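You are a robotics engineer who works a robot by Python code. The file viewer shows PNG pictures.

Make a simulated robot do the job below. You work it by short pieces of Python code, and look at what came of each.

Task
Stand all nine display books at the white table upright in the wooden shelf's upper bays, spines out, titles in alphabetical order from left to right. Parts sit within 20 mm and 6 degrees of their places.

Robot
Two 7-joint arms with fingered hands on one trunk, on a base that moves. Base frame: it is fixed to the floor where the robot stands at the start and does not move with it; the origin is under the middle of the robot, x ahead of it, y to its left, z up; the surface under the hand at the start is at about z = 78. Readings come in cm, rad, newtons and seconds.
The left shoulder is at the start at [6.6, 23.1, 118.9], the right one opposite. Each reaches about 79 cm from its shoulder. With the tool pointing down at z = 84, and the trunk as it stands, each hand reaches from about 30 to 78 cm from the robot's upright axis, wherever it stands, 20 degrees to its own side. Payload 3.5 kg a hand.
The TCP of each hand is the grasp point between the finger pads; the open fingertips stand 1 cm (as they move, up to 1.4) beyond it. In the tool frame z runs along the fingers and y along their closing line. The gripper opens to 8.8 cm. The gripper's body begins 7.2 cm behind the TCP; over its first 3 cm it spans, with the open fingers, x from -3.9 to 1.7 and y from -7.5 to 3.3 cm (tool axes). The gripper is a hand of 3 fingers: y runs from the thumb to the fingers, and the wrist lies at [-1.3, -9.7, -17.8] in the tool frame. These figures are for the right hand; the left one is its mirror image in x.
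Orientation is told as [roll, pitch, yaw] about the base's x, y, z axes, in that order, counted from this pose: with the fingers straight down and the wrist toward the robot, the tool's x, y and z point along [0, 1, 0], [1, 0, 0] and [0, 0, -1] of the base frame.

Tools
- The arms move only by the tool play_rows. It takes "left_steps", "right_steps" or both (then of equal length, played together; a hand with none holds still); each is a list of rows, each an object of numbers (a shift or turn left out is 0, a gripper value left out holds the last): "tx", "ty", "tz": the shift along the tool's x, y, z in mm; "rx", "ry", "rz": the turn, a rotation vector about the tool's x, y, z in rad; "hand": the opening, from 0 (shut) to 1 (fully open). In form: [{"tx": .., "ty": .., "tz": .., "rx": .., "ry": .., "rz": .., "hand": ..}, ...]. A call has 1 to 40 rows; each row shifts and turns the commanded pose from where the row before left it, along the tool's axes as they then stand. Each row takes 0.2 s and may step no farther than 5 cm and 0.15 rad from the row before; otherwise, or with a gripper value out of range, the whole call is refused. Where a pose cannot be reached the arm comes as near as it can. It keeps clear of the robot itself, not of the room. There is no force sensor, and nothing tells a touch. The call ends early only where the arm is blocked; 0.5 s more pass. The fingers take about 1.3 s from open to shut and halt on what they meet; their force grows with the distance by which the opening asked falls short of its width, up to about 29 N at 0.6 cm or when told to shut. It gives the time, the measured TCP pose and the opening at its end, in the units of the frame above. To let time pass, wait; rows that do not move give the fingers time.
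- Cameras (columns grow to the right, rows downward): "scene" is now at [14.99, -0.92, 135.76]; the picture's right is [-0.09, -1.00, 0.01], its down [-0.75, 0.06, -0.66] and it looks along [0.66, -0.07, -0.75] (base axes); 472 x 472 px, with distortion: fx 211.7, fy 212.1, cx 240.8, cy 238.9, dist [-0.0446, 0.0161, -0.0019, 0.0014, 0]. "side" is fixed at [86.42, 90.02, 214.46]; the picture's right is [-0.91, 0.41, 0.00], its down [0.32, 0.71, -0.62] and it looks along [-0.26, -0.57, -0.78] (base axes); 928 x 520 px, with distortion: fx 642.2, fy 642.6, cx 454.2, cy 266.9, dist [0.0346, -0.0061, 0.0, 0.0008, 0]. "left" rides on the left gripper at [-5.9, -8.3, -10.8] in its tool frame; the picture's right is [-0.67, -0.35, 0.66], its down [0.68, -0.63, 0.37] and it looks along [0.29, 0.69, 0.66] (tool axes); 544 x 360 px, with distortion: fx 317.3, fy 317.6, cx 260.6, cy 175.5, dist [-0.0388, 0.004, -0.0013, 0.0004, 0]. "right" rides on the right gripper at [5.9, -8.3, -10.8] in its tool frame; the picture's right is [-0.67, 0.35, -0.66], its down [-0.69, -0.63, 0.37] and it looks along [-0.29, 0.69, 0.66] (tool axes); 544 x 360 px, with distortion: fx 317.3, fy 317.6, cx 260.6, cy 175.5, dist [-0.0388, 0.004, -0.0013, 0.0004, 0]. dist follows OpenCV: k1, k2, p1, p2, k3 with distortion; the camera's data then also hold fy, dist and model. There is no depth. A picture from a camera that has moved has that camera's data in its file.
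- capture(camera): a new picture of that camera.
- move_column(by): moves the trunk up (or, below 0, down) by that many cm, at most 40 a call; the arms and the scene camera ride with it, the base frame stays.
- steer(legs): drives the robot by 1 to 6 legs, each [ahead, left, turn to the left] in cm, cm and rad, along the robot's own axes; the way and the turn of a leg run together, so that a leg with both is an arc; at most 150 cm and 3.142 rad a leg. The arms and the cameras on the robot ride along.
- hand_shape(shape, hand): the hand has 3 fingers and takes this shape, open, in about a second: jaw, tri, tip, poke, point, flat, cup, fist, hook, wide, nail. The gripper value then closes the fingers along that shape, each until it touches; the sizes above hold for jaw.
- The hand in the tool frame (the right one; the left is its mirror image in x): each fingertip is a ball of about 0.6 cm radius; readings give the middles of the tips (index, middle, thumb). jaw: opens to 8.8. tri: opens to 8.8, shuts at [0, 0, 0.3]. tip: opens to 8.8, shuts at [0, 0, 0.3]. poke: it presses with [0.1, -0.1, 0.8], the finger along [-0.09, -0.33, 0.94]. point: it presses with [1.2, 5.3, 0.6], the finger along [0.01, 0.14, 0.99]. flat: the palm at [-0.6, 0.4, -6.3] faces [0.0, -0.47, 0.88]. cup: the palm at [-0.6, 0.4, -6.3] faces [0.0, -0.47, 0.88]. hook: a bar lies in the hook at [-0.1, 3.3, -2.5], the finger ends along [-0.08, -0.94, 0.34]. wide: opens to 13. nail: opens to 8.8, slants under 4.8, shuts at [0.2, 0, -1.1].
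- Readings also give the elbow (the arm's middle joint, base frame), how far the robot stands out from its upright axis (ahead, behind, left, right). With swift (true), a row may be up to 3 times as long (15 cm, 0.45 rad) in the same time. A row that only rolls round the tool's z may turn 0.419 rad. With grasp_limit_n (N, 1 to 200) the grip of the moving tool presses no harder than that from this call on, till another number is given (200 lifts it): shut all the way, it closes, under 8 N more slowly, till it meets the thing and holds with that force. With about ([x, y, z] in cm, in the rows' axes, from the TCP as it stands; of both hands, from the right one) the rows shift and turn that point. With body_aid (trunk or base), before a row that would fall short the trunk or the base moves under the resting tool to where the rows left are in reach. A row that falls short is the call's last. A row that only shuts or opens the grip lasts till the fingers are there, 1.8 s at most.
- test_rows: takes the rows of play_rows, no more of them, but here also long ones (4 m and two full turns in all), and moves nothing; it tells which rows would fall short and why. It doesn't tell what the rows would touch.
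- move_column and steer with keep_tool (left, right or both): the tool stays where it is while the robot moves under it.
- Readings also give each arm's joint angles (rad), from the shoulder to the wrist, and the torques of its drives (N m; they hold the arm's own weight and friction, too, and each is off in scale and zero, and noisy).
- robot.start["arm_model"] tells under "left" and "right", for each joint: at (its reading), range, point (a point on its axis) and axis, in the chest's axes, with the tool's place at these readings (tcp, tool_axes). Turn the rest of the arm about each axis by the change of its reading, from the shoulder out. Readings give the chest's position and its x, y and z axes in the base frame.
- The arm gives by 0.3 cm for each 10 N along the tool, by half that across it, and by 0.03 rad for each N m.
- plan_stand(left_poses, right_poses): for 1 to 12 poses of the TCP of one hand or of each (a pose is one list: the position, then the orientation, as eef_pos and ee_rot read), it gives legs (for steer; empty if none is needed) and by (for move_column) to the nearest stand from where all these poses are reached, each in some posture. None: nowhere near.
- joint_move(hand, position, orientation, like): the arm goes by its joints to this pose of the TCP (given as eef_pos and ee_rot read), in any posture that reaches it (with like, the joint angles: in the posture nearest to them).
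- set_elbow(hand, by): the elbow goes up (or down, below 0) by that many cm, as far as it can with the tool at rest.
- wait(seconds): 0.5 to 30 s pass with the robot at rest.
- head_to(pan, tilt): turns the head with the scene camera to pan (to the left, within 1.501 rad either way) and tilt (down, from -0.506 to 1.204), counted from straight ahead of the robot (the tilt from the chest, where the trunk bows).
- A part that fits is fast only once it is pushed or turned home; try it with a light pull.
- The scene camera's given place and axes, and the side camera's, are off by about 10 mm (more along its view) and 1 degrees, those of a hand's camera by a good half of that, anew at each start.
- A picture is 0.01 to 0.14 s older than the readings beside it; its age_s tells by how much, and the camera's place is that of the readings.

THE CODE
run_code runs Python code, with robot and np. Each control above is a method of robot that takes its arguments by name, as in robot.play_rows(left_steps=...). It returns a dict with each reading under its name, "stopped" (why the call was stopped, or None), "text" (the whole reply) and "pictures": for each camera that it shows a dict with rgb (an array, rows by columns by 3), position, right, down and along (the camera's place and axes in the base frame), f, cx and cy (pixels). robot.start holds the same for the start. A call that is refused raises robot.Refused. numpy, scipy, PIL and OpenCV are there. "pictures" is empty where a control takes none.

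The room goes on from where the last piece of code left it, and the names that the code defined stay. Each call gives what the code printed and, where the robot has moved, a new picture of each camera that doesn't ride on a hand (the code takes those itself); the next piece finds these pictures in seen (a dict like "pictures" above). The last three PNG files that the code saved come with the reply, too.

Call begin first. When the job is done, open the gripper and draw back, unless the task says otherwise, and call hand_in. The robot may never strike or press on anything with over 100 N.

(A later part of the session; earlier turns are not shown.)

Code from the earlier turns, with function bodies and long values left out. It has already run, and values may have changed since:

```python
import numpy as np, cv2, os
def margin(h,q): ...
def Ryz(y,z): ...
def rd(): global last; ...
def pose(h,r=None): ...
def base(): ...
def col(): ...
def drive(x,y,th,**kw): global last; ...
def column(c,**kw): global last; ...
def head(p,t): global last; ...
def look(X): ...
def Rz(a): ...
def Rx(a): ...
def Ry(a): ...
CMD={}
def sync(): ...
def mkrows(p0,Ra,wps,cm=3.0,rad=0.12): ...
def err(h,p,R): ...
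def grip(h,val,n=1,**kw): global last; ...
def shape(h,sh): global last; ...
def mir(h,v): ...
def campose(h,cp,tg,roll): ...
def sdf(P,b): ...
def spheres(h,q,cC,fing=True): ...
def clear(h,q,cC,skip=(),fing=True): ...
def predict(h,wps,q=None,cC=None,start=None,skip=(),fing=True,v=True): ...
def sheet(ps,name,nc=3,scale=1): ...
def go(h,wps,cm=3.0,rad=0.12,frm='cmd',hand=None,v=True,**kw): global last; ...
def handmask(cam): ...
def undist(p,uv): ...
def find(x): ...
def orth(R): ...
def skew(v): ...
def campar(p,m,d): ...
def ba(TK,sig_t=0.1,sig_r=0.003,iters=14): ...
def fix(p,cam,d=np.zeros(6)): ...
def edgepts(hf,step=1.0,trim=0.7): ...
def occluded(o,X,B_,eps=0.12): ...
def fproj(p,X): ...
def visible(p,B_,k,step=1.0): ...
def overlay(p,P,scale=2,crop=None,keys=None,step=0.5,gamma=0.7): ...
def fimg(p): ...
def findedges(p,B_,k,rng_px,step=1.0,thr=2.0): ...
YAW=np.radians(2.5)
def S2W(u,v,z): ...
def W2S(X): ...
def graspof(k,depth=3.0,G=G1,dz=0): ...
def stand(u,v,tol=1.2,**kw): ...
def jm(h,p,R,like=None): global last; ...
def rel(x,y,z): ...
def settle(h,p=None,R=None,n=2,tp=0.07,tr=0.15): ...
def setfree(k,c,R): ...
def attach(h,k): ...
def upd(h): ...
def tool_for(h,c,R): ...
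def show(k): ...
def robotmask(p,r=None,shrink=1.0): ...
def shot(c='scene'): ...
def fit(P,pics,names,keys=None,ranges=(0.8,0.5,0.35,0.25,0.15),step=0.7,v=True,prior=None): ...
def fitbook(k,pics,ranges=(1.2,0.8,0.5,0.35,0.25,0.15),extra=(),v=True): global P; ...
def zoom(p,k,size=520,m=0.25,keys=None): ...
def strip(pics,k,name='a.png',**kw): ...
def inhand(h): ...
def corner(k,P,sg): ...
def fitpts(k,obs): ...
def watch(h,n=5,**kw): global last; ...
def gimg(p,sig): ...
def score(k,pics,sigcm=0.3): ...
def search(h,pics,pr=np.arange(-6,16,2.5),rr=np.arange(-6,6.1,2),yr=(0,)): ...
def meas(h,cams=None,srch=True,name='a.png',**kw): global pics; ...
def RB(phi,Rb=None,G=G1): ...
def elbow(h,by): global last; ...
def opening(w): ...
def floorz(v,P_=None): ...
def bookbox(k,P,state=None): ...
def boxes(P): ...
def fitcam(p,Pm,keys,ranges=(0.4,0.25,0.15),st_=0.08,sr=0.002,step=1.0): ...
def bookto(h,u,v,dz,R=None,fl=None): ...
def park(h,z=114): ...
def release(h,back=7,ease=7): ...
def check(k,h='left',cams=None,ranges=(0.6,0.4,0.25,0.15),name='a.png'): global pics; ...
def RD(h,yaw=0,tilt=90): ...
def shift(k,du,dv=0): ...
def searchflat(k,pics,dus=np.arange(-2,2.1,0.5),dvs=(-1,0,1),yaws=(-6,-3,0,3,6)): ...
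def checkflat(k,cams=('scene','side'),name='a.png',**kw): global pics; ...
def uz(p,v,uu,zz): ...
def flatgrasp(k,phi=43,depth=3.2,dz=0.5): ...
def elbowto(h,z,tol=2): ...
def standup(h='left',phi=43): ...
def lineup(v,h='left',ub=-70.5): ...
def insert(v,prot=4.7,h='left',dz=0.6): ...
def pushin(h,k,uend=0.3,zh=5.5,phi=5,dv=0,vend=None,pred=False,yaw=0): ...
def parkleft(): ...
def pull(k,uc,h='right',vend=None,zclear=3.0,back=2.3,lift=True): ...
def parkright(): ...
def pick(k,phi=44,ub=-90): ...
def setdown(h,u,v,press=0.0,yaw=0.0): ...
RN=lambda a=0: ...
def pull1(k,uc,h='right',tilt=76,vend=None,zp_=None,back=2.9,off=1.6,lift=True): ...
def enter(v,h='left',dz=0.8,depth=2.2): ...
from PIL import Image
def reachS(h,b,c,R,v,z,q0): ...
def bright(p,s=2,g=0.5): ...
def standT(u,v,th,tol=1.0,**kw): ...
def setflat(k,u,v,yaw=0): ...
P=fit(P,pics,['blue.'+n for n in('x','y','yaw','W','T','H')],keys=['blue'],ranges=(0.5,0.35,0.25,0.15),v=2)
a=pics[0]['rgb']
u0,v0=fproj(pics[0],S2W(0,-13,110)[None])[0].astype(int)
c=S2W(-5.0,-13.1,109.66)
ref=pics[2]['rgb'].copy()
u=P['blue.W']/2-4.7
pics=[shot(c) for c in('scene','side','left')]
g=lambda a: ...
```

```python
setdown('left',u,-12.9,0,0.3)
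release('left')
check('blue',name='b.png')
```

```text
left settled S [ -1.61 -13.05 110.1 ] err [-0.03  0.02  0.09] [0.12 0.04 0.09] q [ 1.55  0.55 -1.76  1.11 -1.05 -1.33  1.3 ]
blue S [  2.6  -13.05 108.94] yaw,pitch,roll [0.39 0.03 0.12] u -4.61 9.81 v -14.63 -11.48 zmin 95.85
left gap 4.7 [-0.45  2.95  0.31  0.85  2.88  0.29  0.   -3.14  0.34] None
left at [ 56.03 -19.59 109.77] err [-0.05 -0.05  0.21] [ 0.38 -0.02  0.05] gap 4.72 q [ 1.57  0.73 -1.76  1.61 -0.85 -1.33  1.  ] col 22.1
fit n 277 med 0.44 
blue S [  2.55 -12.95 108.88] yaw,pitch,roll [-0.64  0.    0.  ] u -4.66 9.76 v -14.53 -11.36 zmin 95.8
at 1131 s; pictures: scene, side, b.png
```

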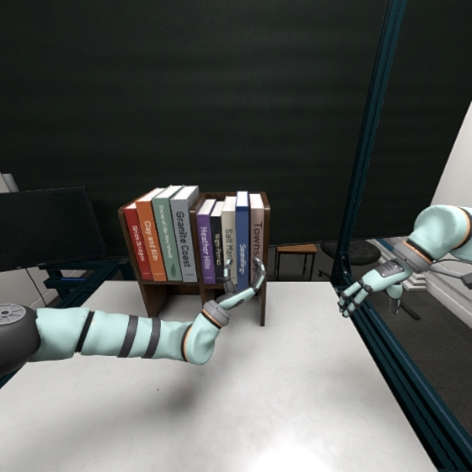

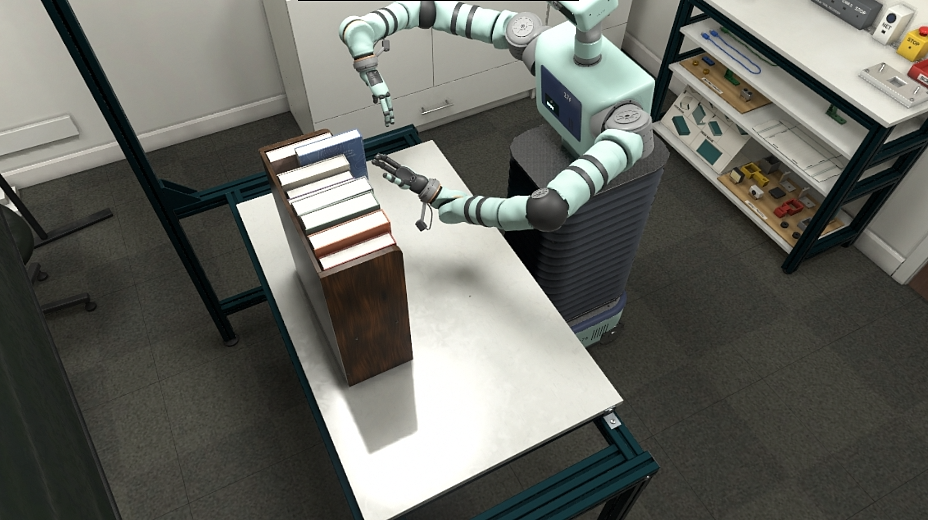

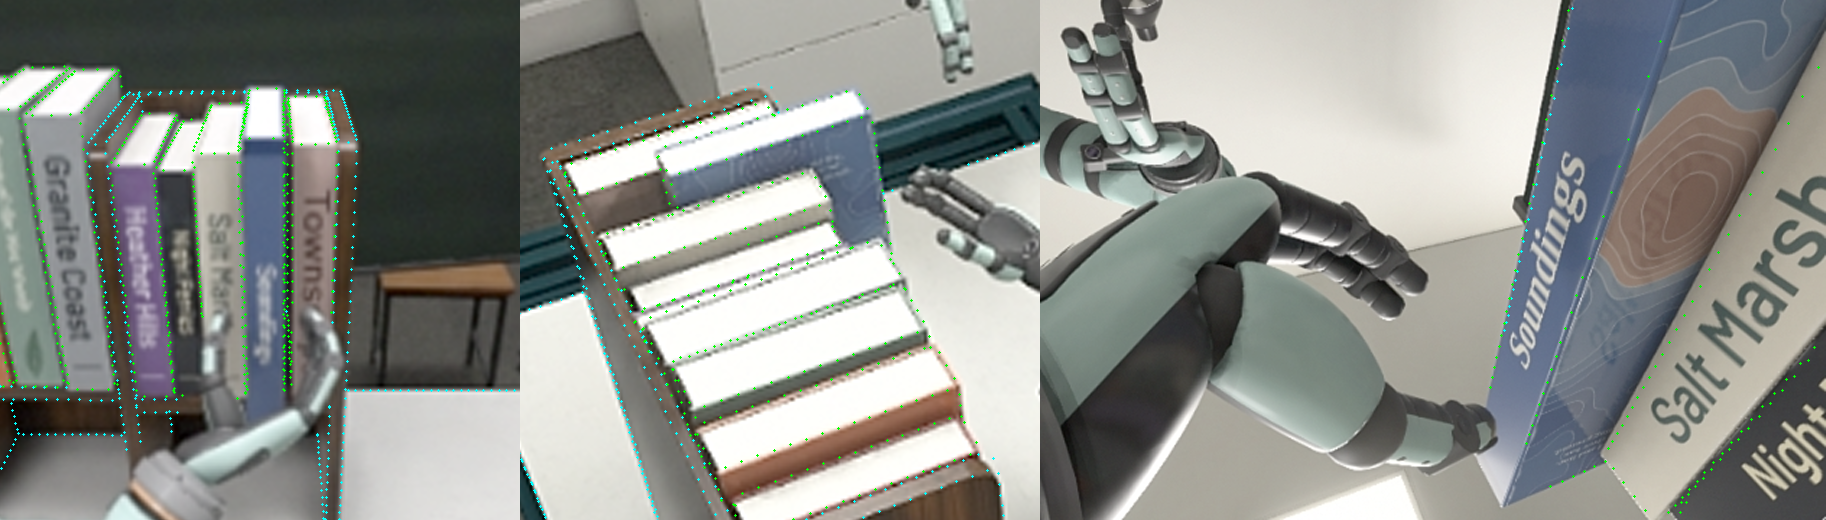

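```python
pushin('left','blue',uend=0.45,dv=-0.15,vend=-13.0)
check('blue',name='b.png')
go('left',(S2W(-17,-13,106),RB(12)),cm=2.5,v=False)
parkleft()
stand(-68,0);look(S2W(0,0,108))
pics=[shot(c) for c in('scene','side')]
order=['red','orange','green','grey','purple','black','cream','blue','pink']
for k in order: fitbook(k,pics,ranges=(0.4,0.25,0.15),v=False)
a=pics[0]['rgb'];u0,v0=fproj(pics[0],S2W(0,0,108)[None])[0].astype(int)
Image.fromarray(a[v0-75:v0+85,u0-95:u0+95]).resize((1330,1120),Image.BICUBIC).save('c.png')
Image.fromarray(pics[1]['rgb'][110:300,240:430]).resize((1140,1140),Image.BICUBIC).save('a.png')
```

```text
left gap 0.69 [-0.45  0.91  0.3   0.9   0.88  0.42  0.04 -0.93  0.21] None
left settled S [ -8.05 -13.2  101.11] err [-0.   -0.18 -0.19] [ 0.18 -0.16 -0.05] q [ 1.59  0.78 -1.75  1.77 -0.41 -1.02  0.97]
left at [ 63.96 -19.51 101.05] err [ 0.05 -0.24 -0.25] [ 0.18 -0.28 -0.05] gap 0.77 q [ 1.6   0.67 -1.74  1.43 -0.61 -0.8   1.13] col 22.1
fit n 277 med 0.72 
blue S [  7.44 -12.99 108.88] yaw,pitch,roll [-0.78  0.    0.  ] u 0.23 14.65 v -14.58 -11.39 zmin 95.8
left parked [ 1.54  1.58 -1.79  2.25 -0.97 -1.01  1.22]
stand [-68.     0.33] 0.045
red S [  7.78  16.7  108.66] yaw,pitch,roll [-0.99  0.    0.  ] u 0.38 15.18 v 14.94 18.46 zmin 97.16
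orange S [  7.69  12.63 109.63] yaw,pitch,roll [0.28 0.   0.  ] u -0.08 15.46 v 10.65 14.61 zmin 97.16
green S [  7.72   7.87 110.07] yaw,pitch,roll [-0.71  0.    0.  ] u 0.12 15.31 v 5.56 10.18 zmin 97.16
grey S [  7.78   3.21 109.87] yaw,pitch,roll [0.85 0.   0.  ] u -0.22 15.77 v 0.97 5.45 zmin 97.16
purple S [  7.79  -2.62 107.06] yaw,pitch,roll [-0.65  0.    0.  ] u 0.28 15.3 v -4.4 -0.84 zmin 95.8
black S [  7.98  -6.14 106.77] yaw,pitch,roll [-1.87  0.    0.  ] u 0.71 15.25 v -7.89 -4.4 zmin 95.8
cream S [  7.73  -9.29 107.53] yaw,pitch,roll [-0.66  0.    0.  ] u 0.17 15.3 v -11.13 -7.44 zmin 95.8
blue S [  7.56 -13.   108.88] yaw,pitch,roll [-1.03  0.    0.  ] u 0.34 14.78 v -14.63 -11.37 zmin 95.8
pink S [  7.93 -16.77 107.8 ] yaw,pitch,roll [0.53 0.   0.  ] u 0.54 15.33 v -18.56 -14.99 zmin 95.8
at 1149 s; pictures: scene, side, b.png, c.png, a.png
```

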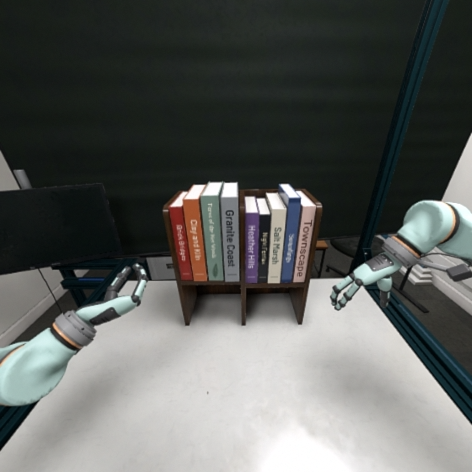

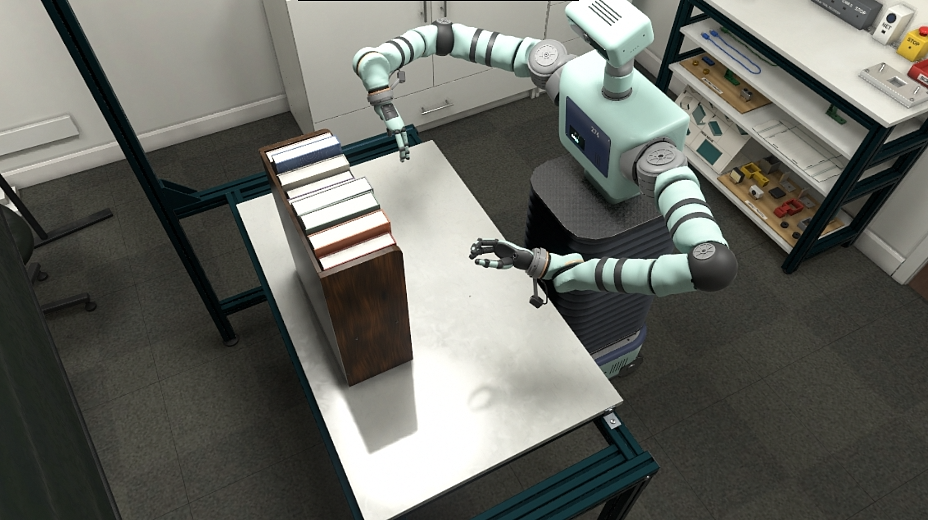

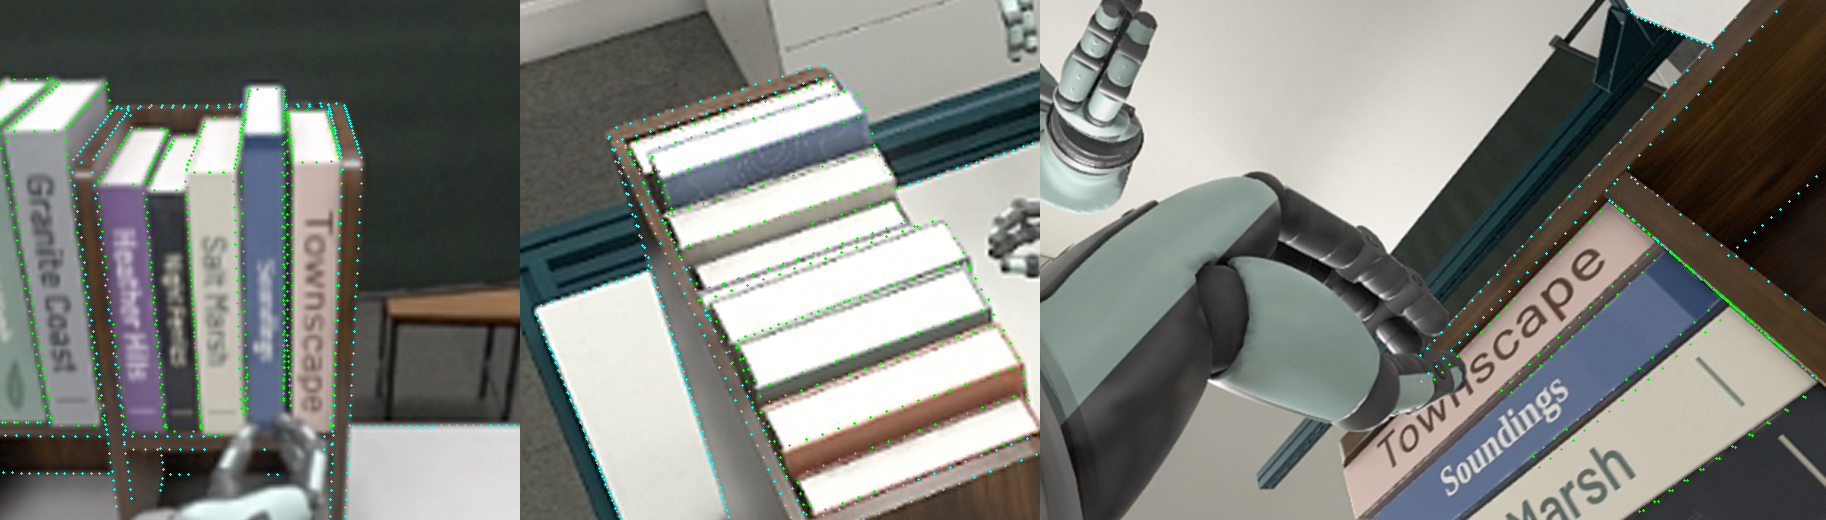

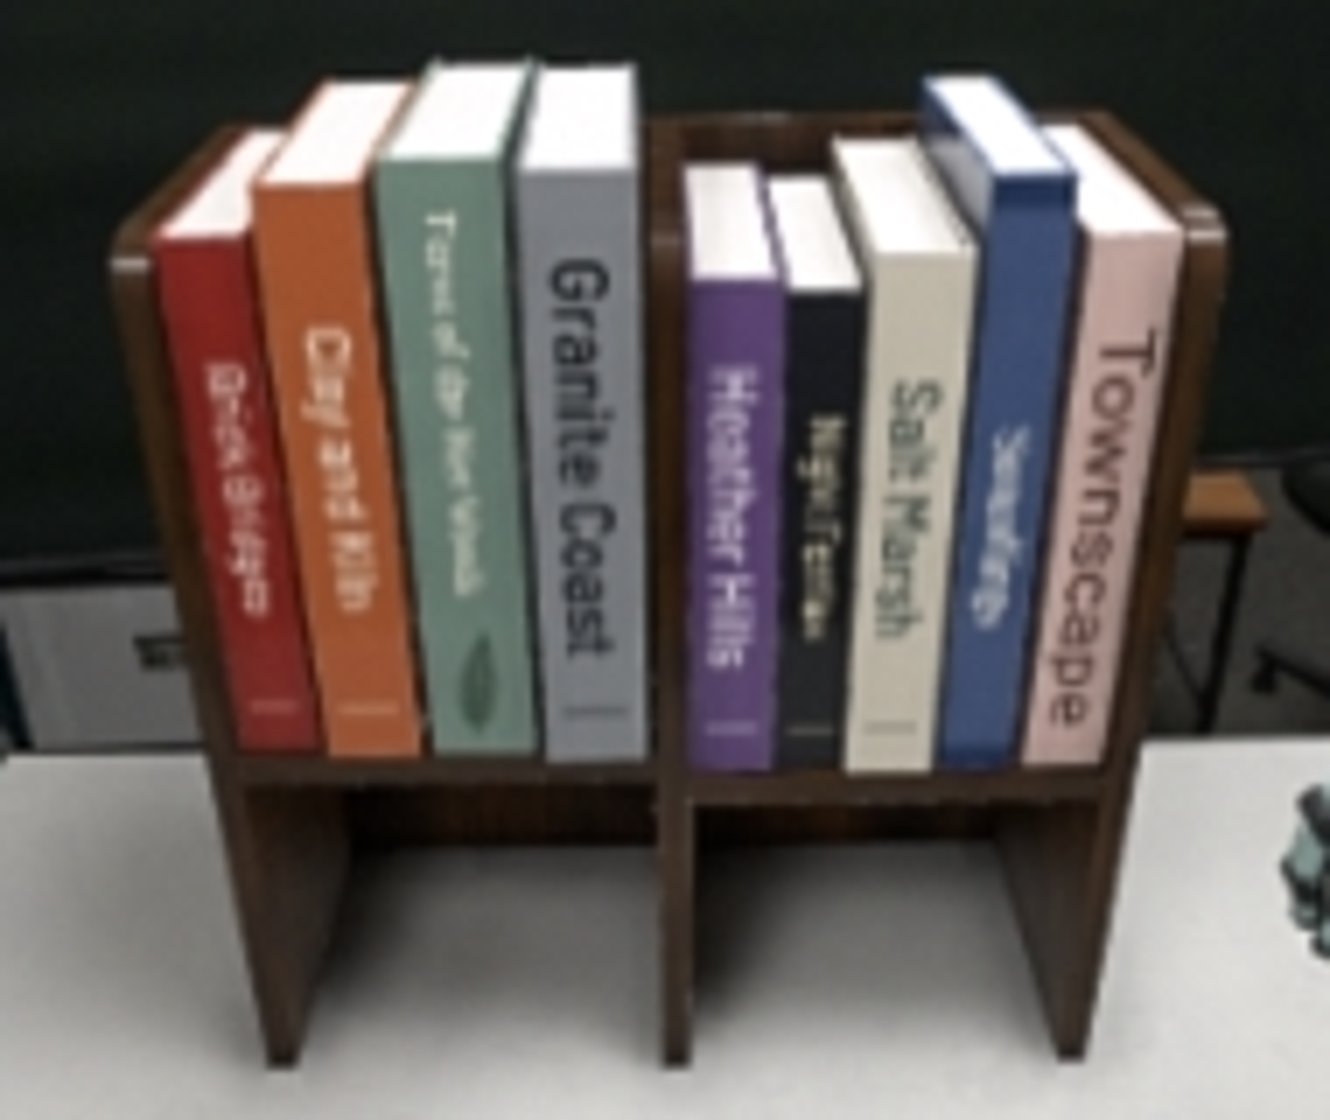

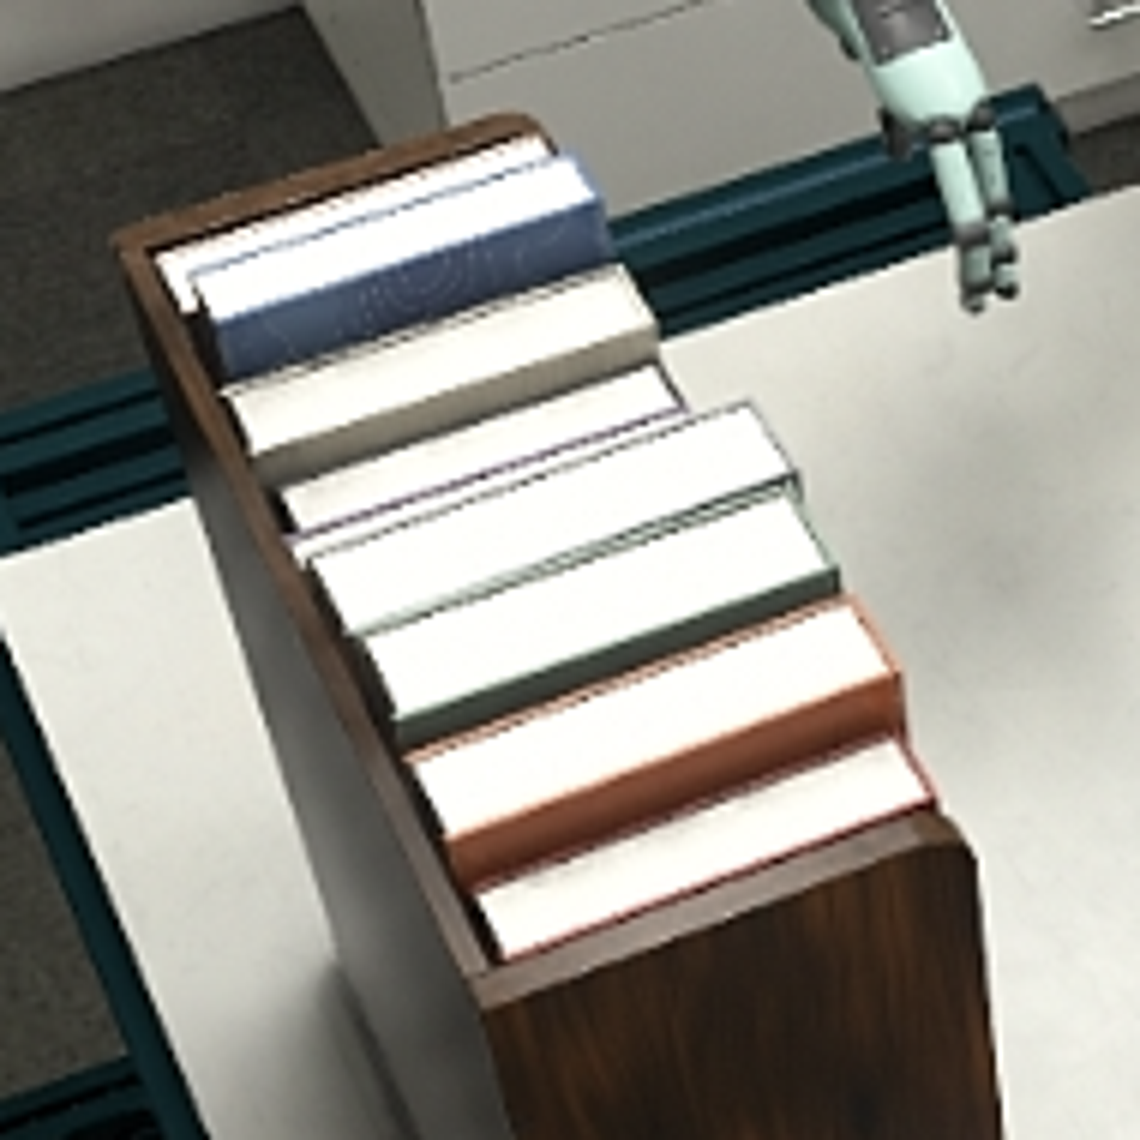

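```python
stand(-84,0)
grip('left',1.0,2);grip('right',1.0,2)
last=robot.wait(seconds=4)
look(S2W(0,0,105))
pics=[shot(c) for c in('scene','side')]
for k in order:
    Q=fit(P,pics,[k+'.x',k+'.y',k+'.yaw'],keys=[k],ranges=(0.4,0.25,0.15),v=False)
    print(k,'moved',round(float(np.hypot(Q[k+'.x']-P[k+'.x'],Q[k+'.y']-P[k+'.y'])),2),'yaw',round(float(np.degrees(Q[k+'.yaw']-YAW)),1))
print(W2S(pose('left')[0]),W2S(pose('right')[0]),last['left_finger_gap'],last['right_finger_gap'])
a=pics[0]['rgb'];u0,v0=fproj(pics[0],S2W(0,0,105)[None])[0].astype(int)
Image.fromarray(overlay(pics[0],P,6,(u0-80,v0-70,u0+80,v0+70),step=1)).save('a.png')
```

```text
stand [-84.21   0.13] 0.04
left gap 8.7 [-0.51  4.79  0.26  0.87  4.96  0.25  0.   -5.06  0.03] None
right gap 8.19 [ 0.51  4.89  0.3  -0.94  4.98  0.34  0.03 -5.14  0.  ] None
red moved 0.01 yaw -0.7
orange moved 0.02 yaw 0.2
green moved 0.05 yaw -1.0
grey moved 0.0 yaw 1.0
purple moved 0.08 yaw -0.1
black moved 0.17 yaw -3.5
cream moved 0.02 yaw -0.7
blue moved 0.01 yaw -2.0
pink moved 0.02 yaw 0.5
[-30.7   22.41 112.  ] [-33.57 -24.87 104.31] 8.7 8.19
at 1161 s; pictures: scene, side, a.png
```

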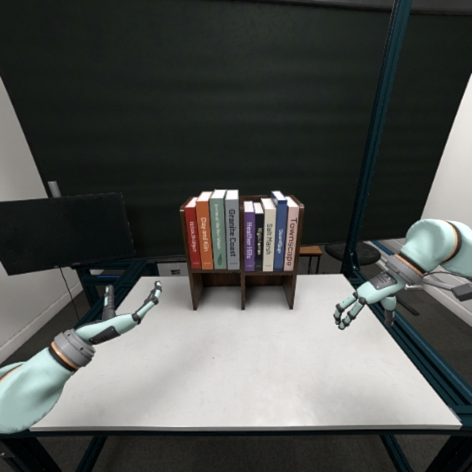

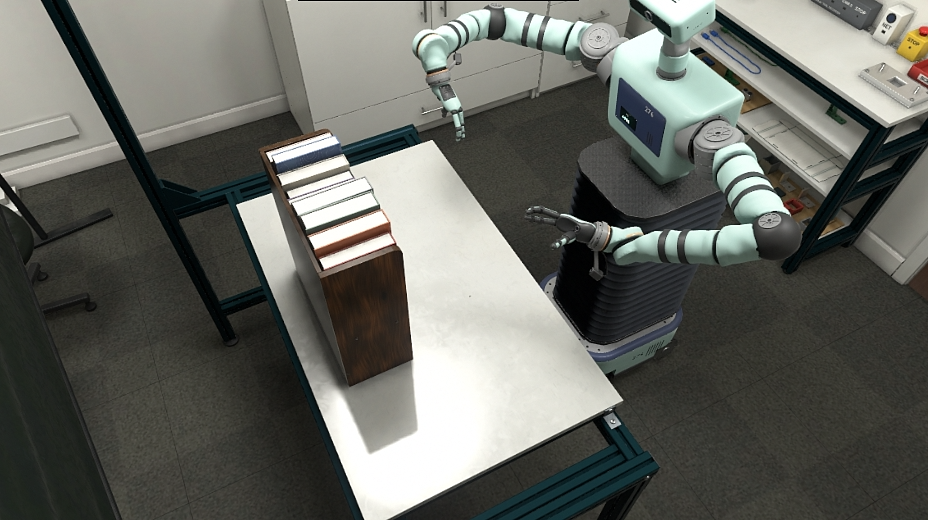

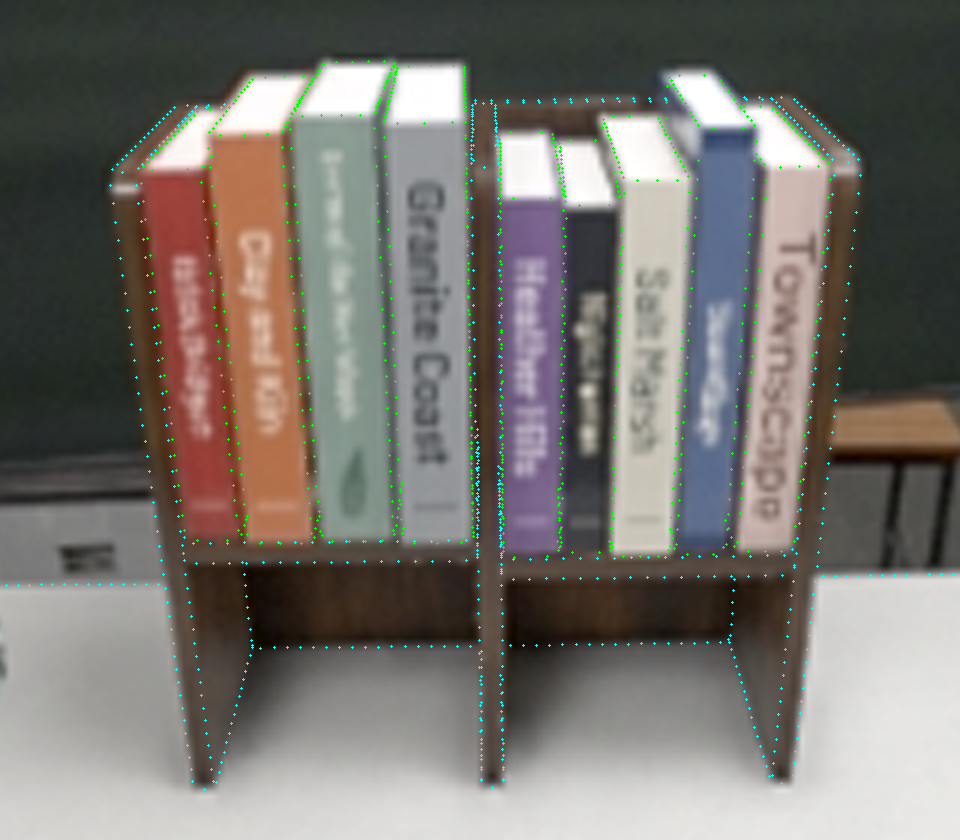

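Request:
hand_in()

```text
Handed in.
```

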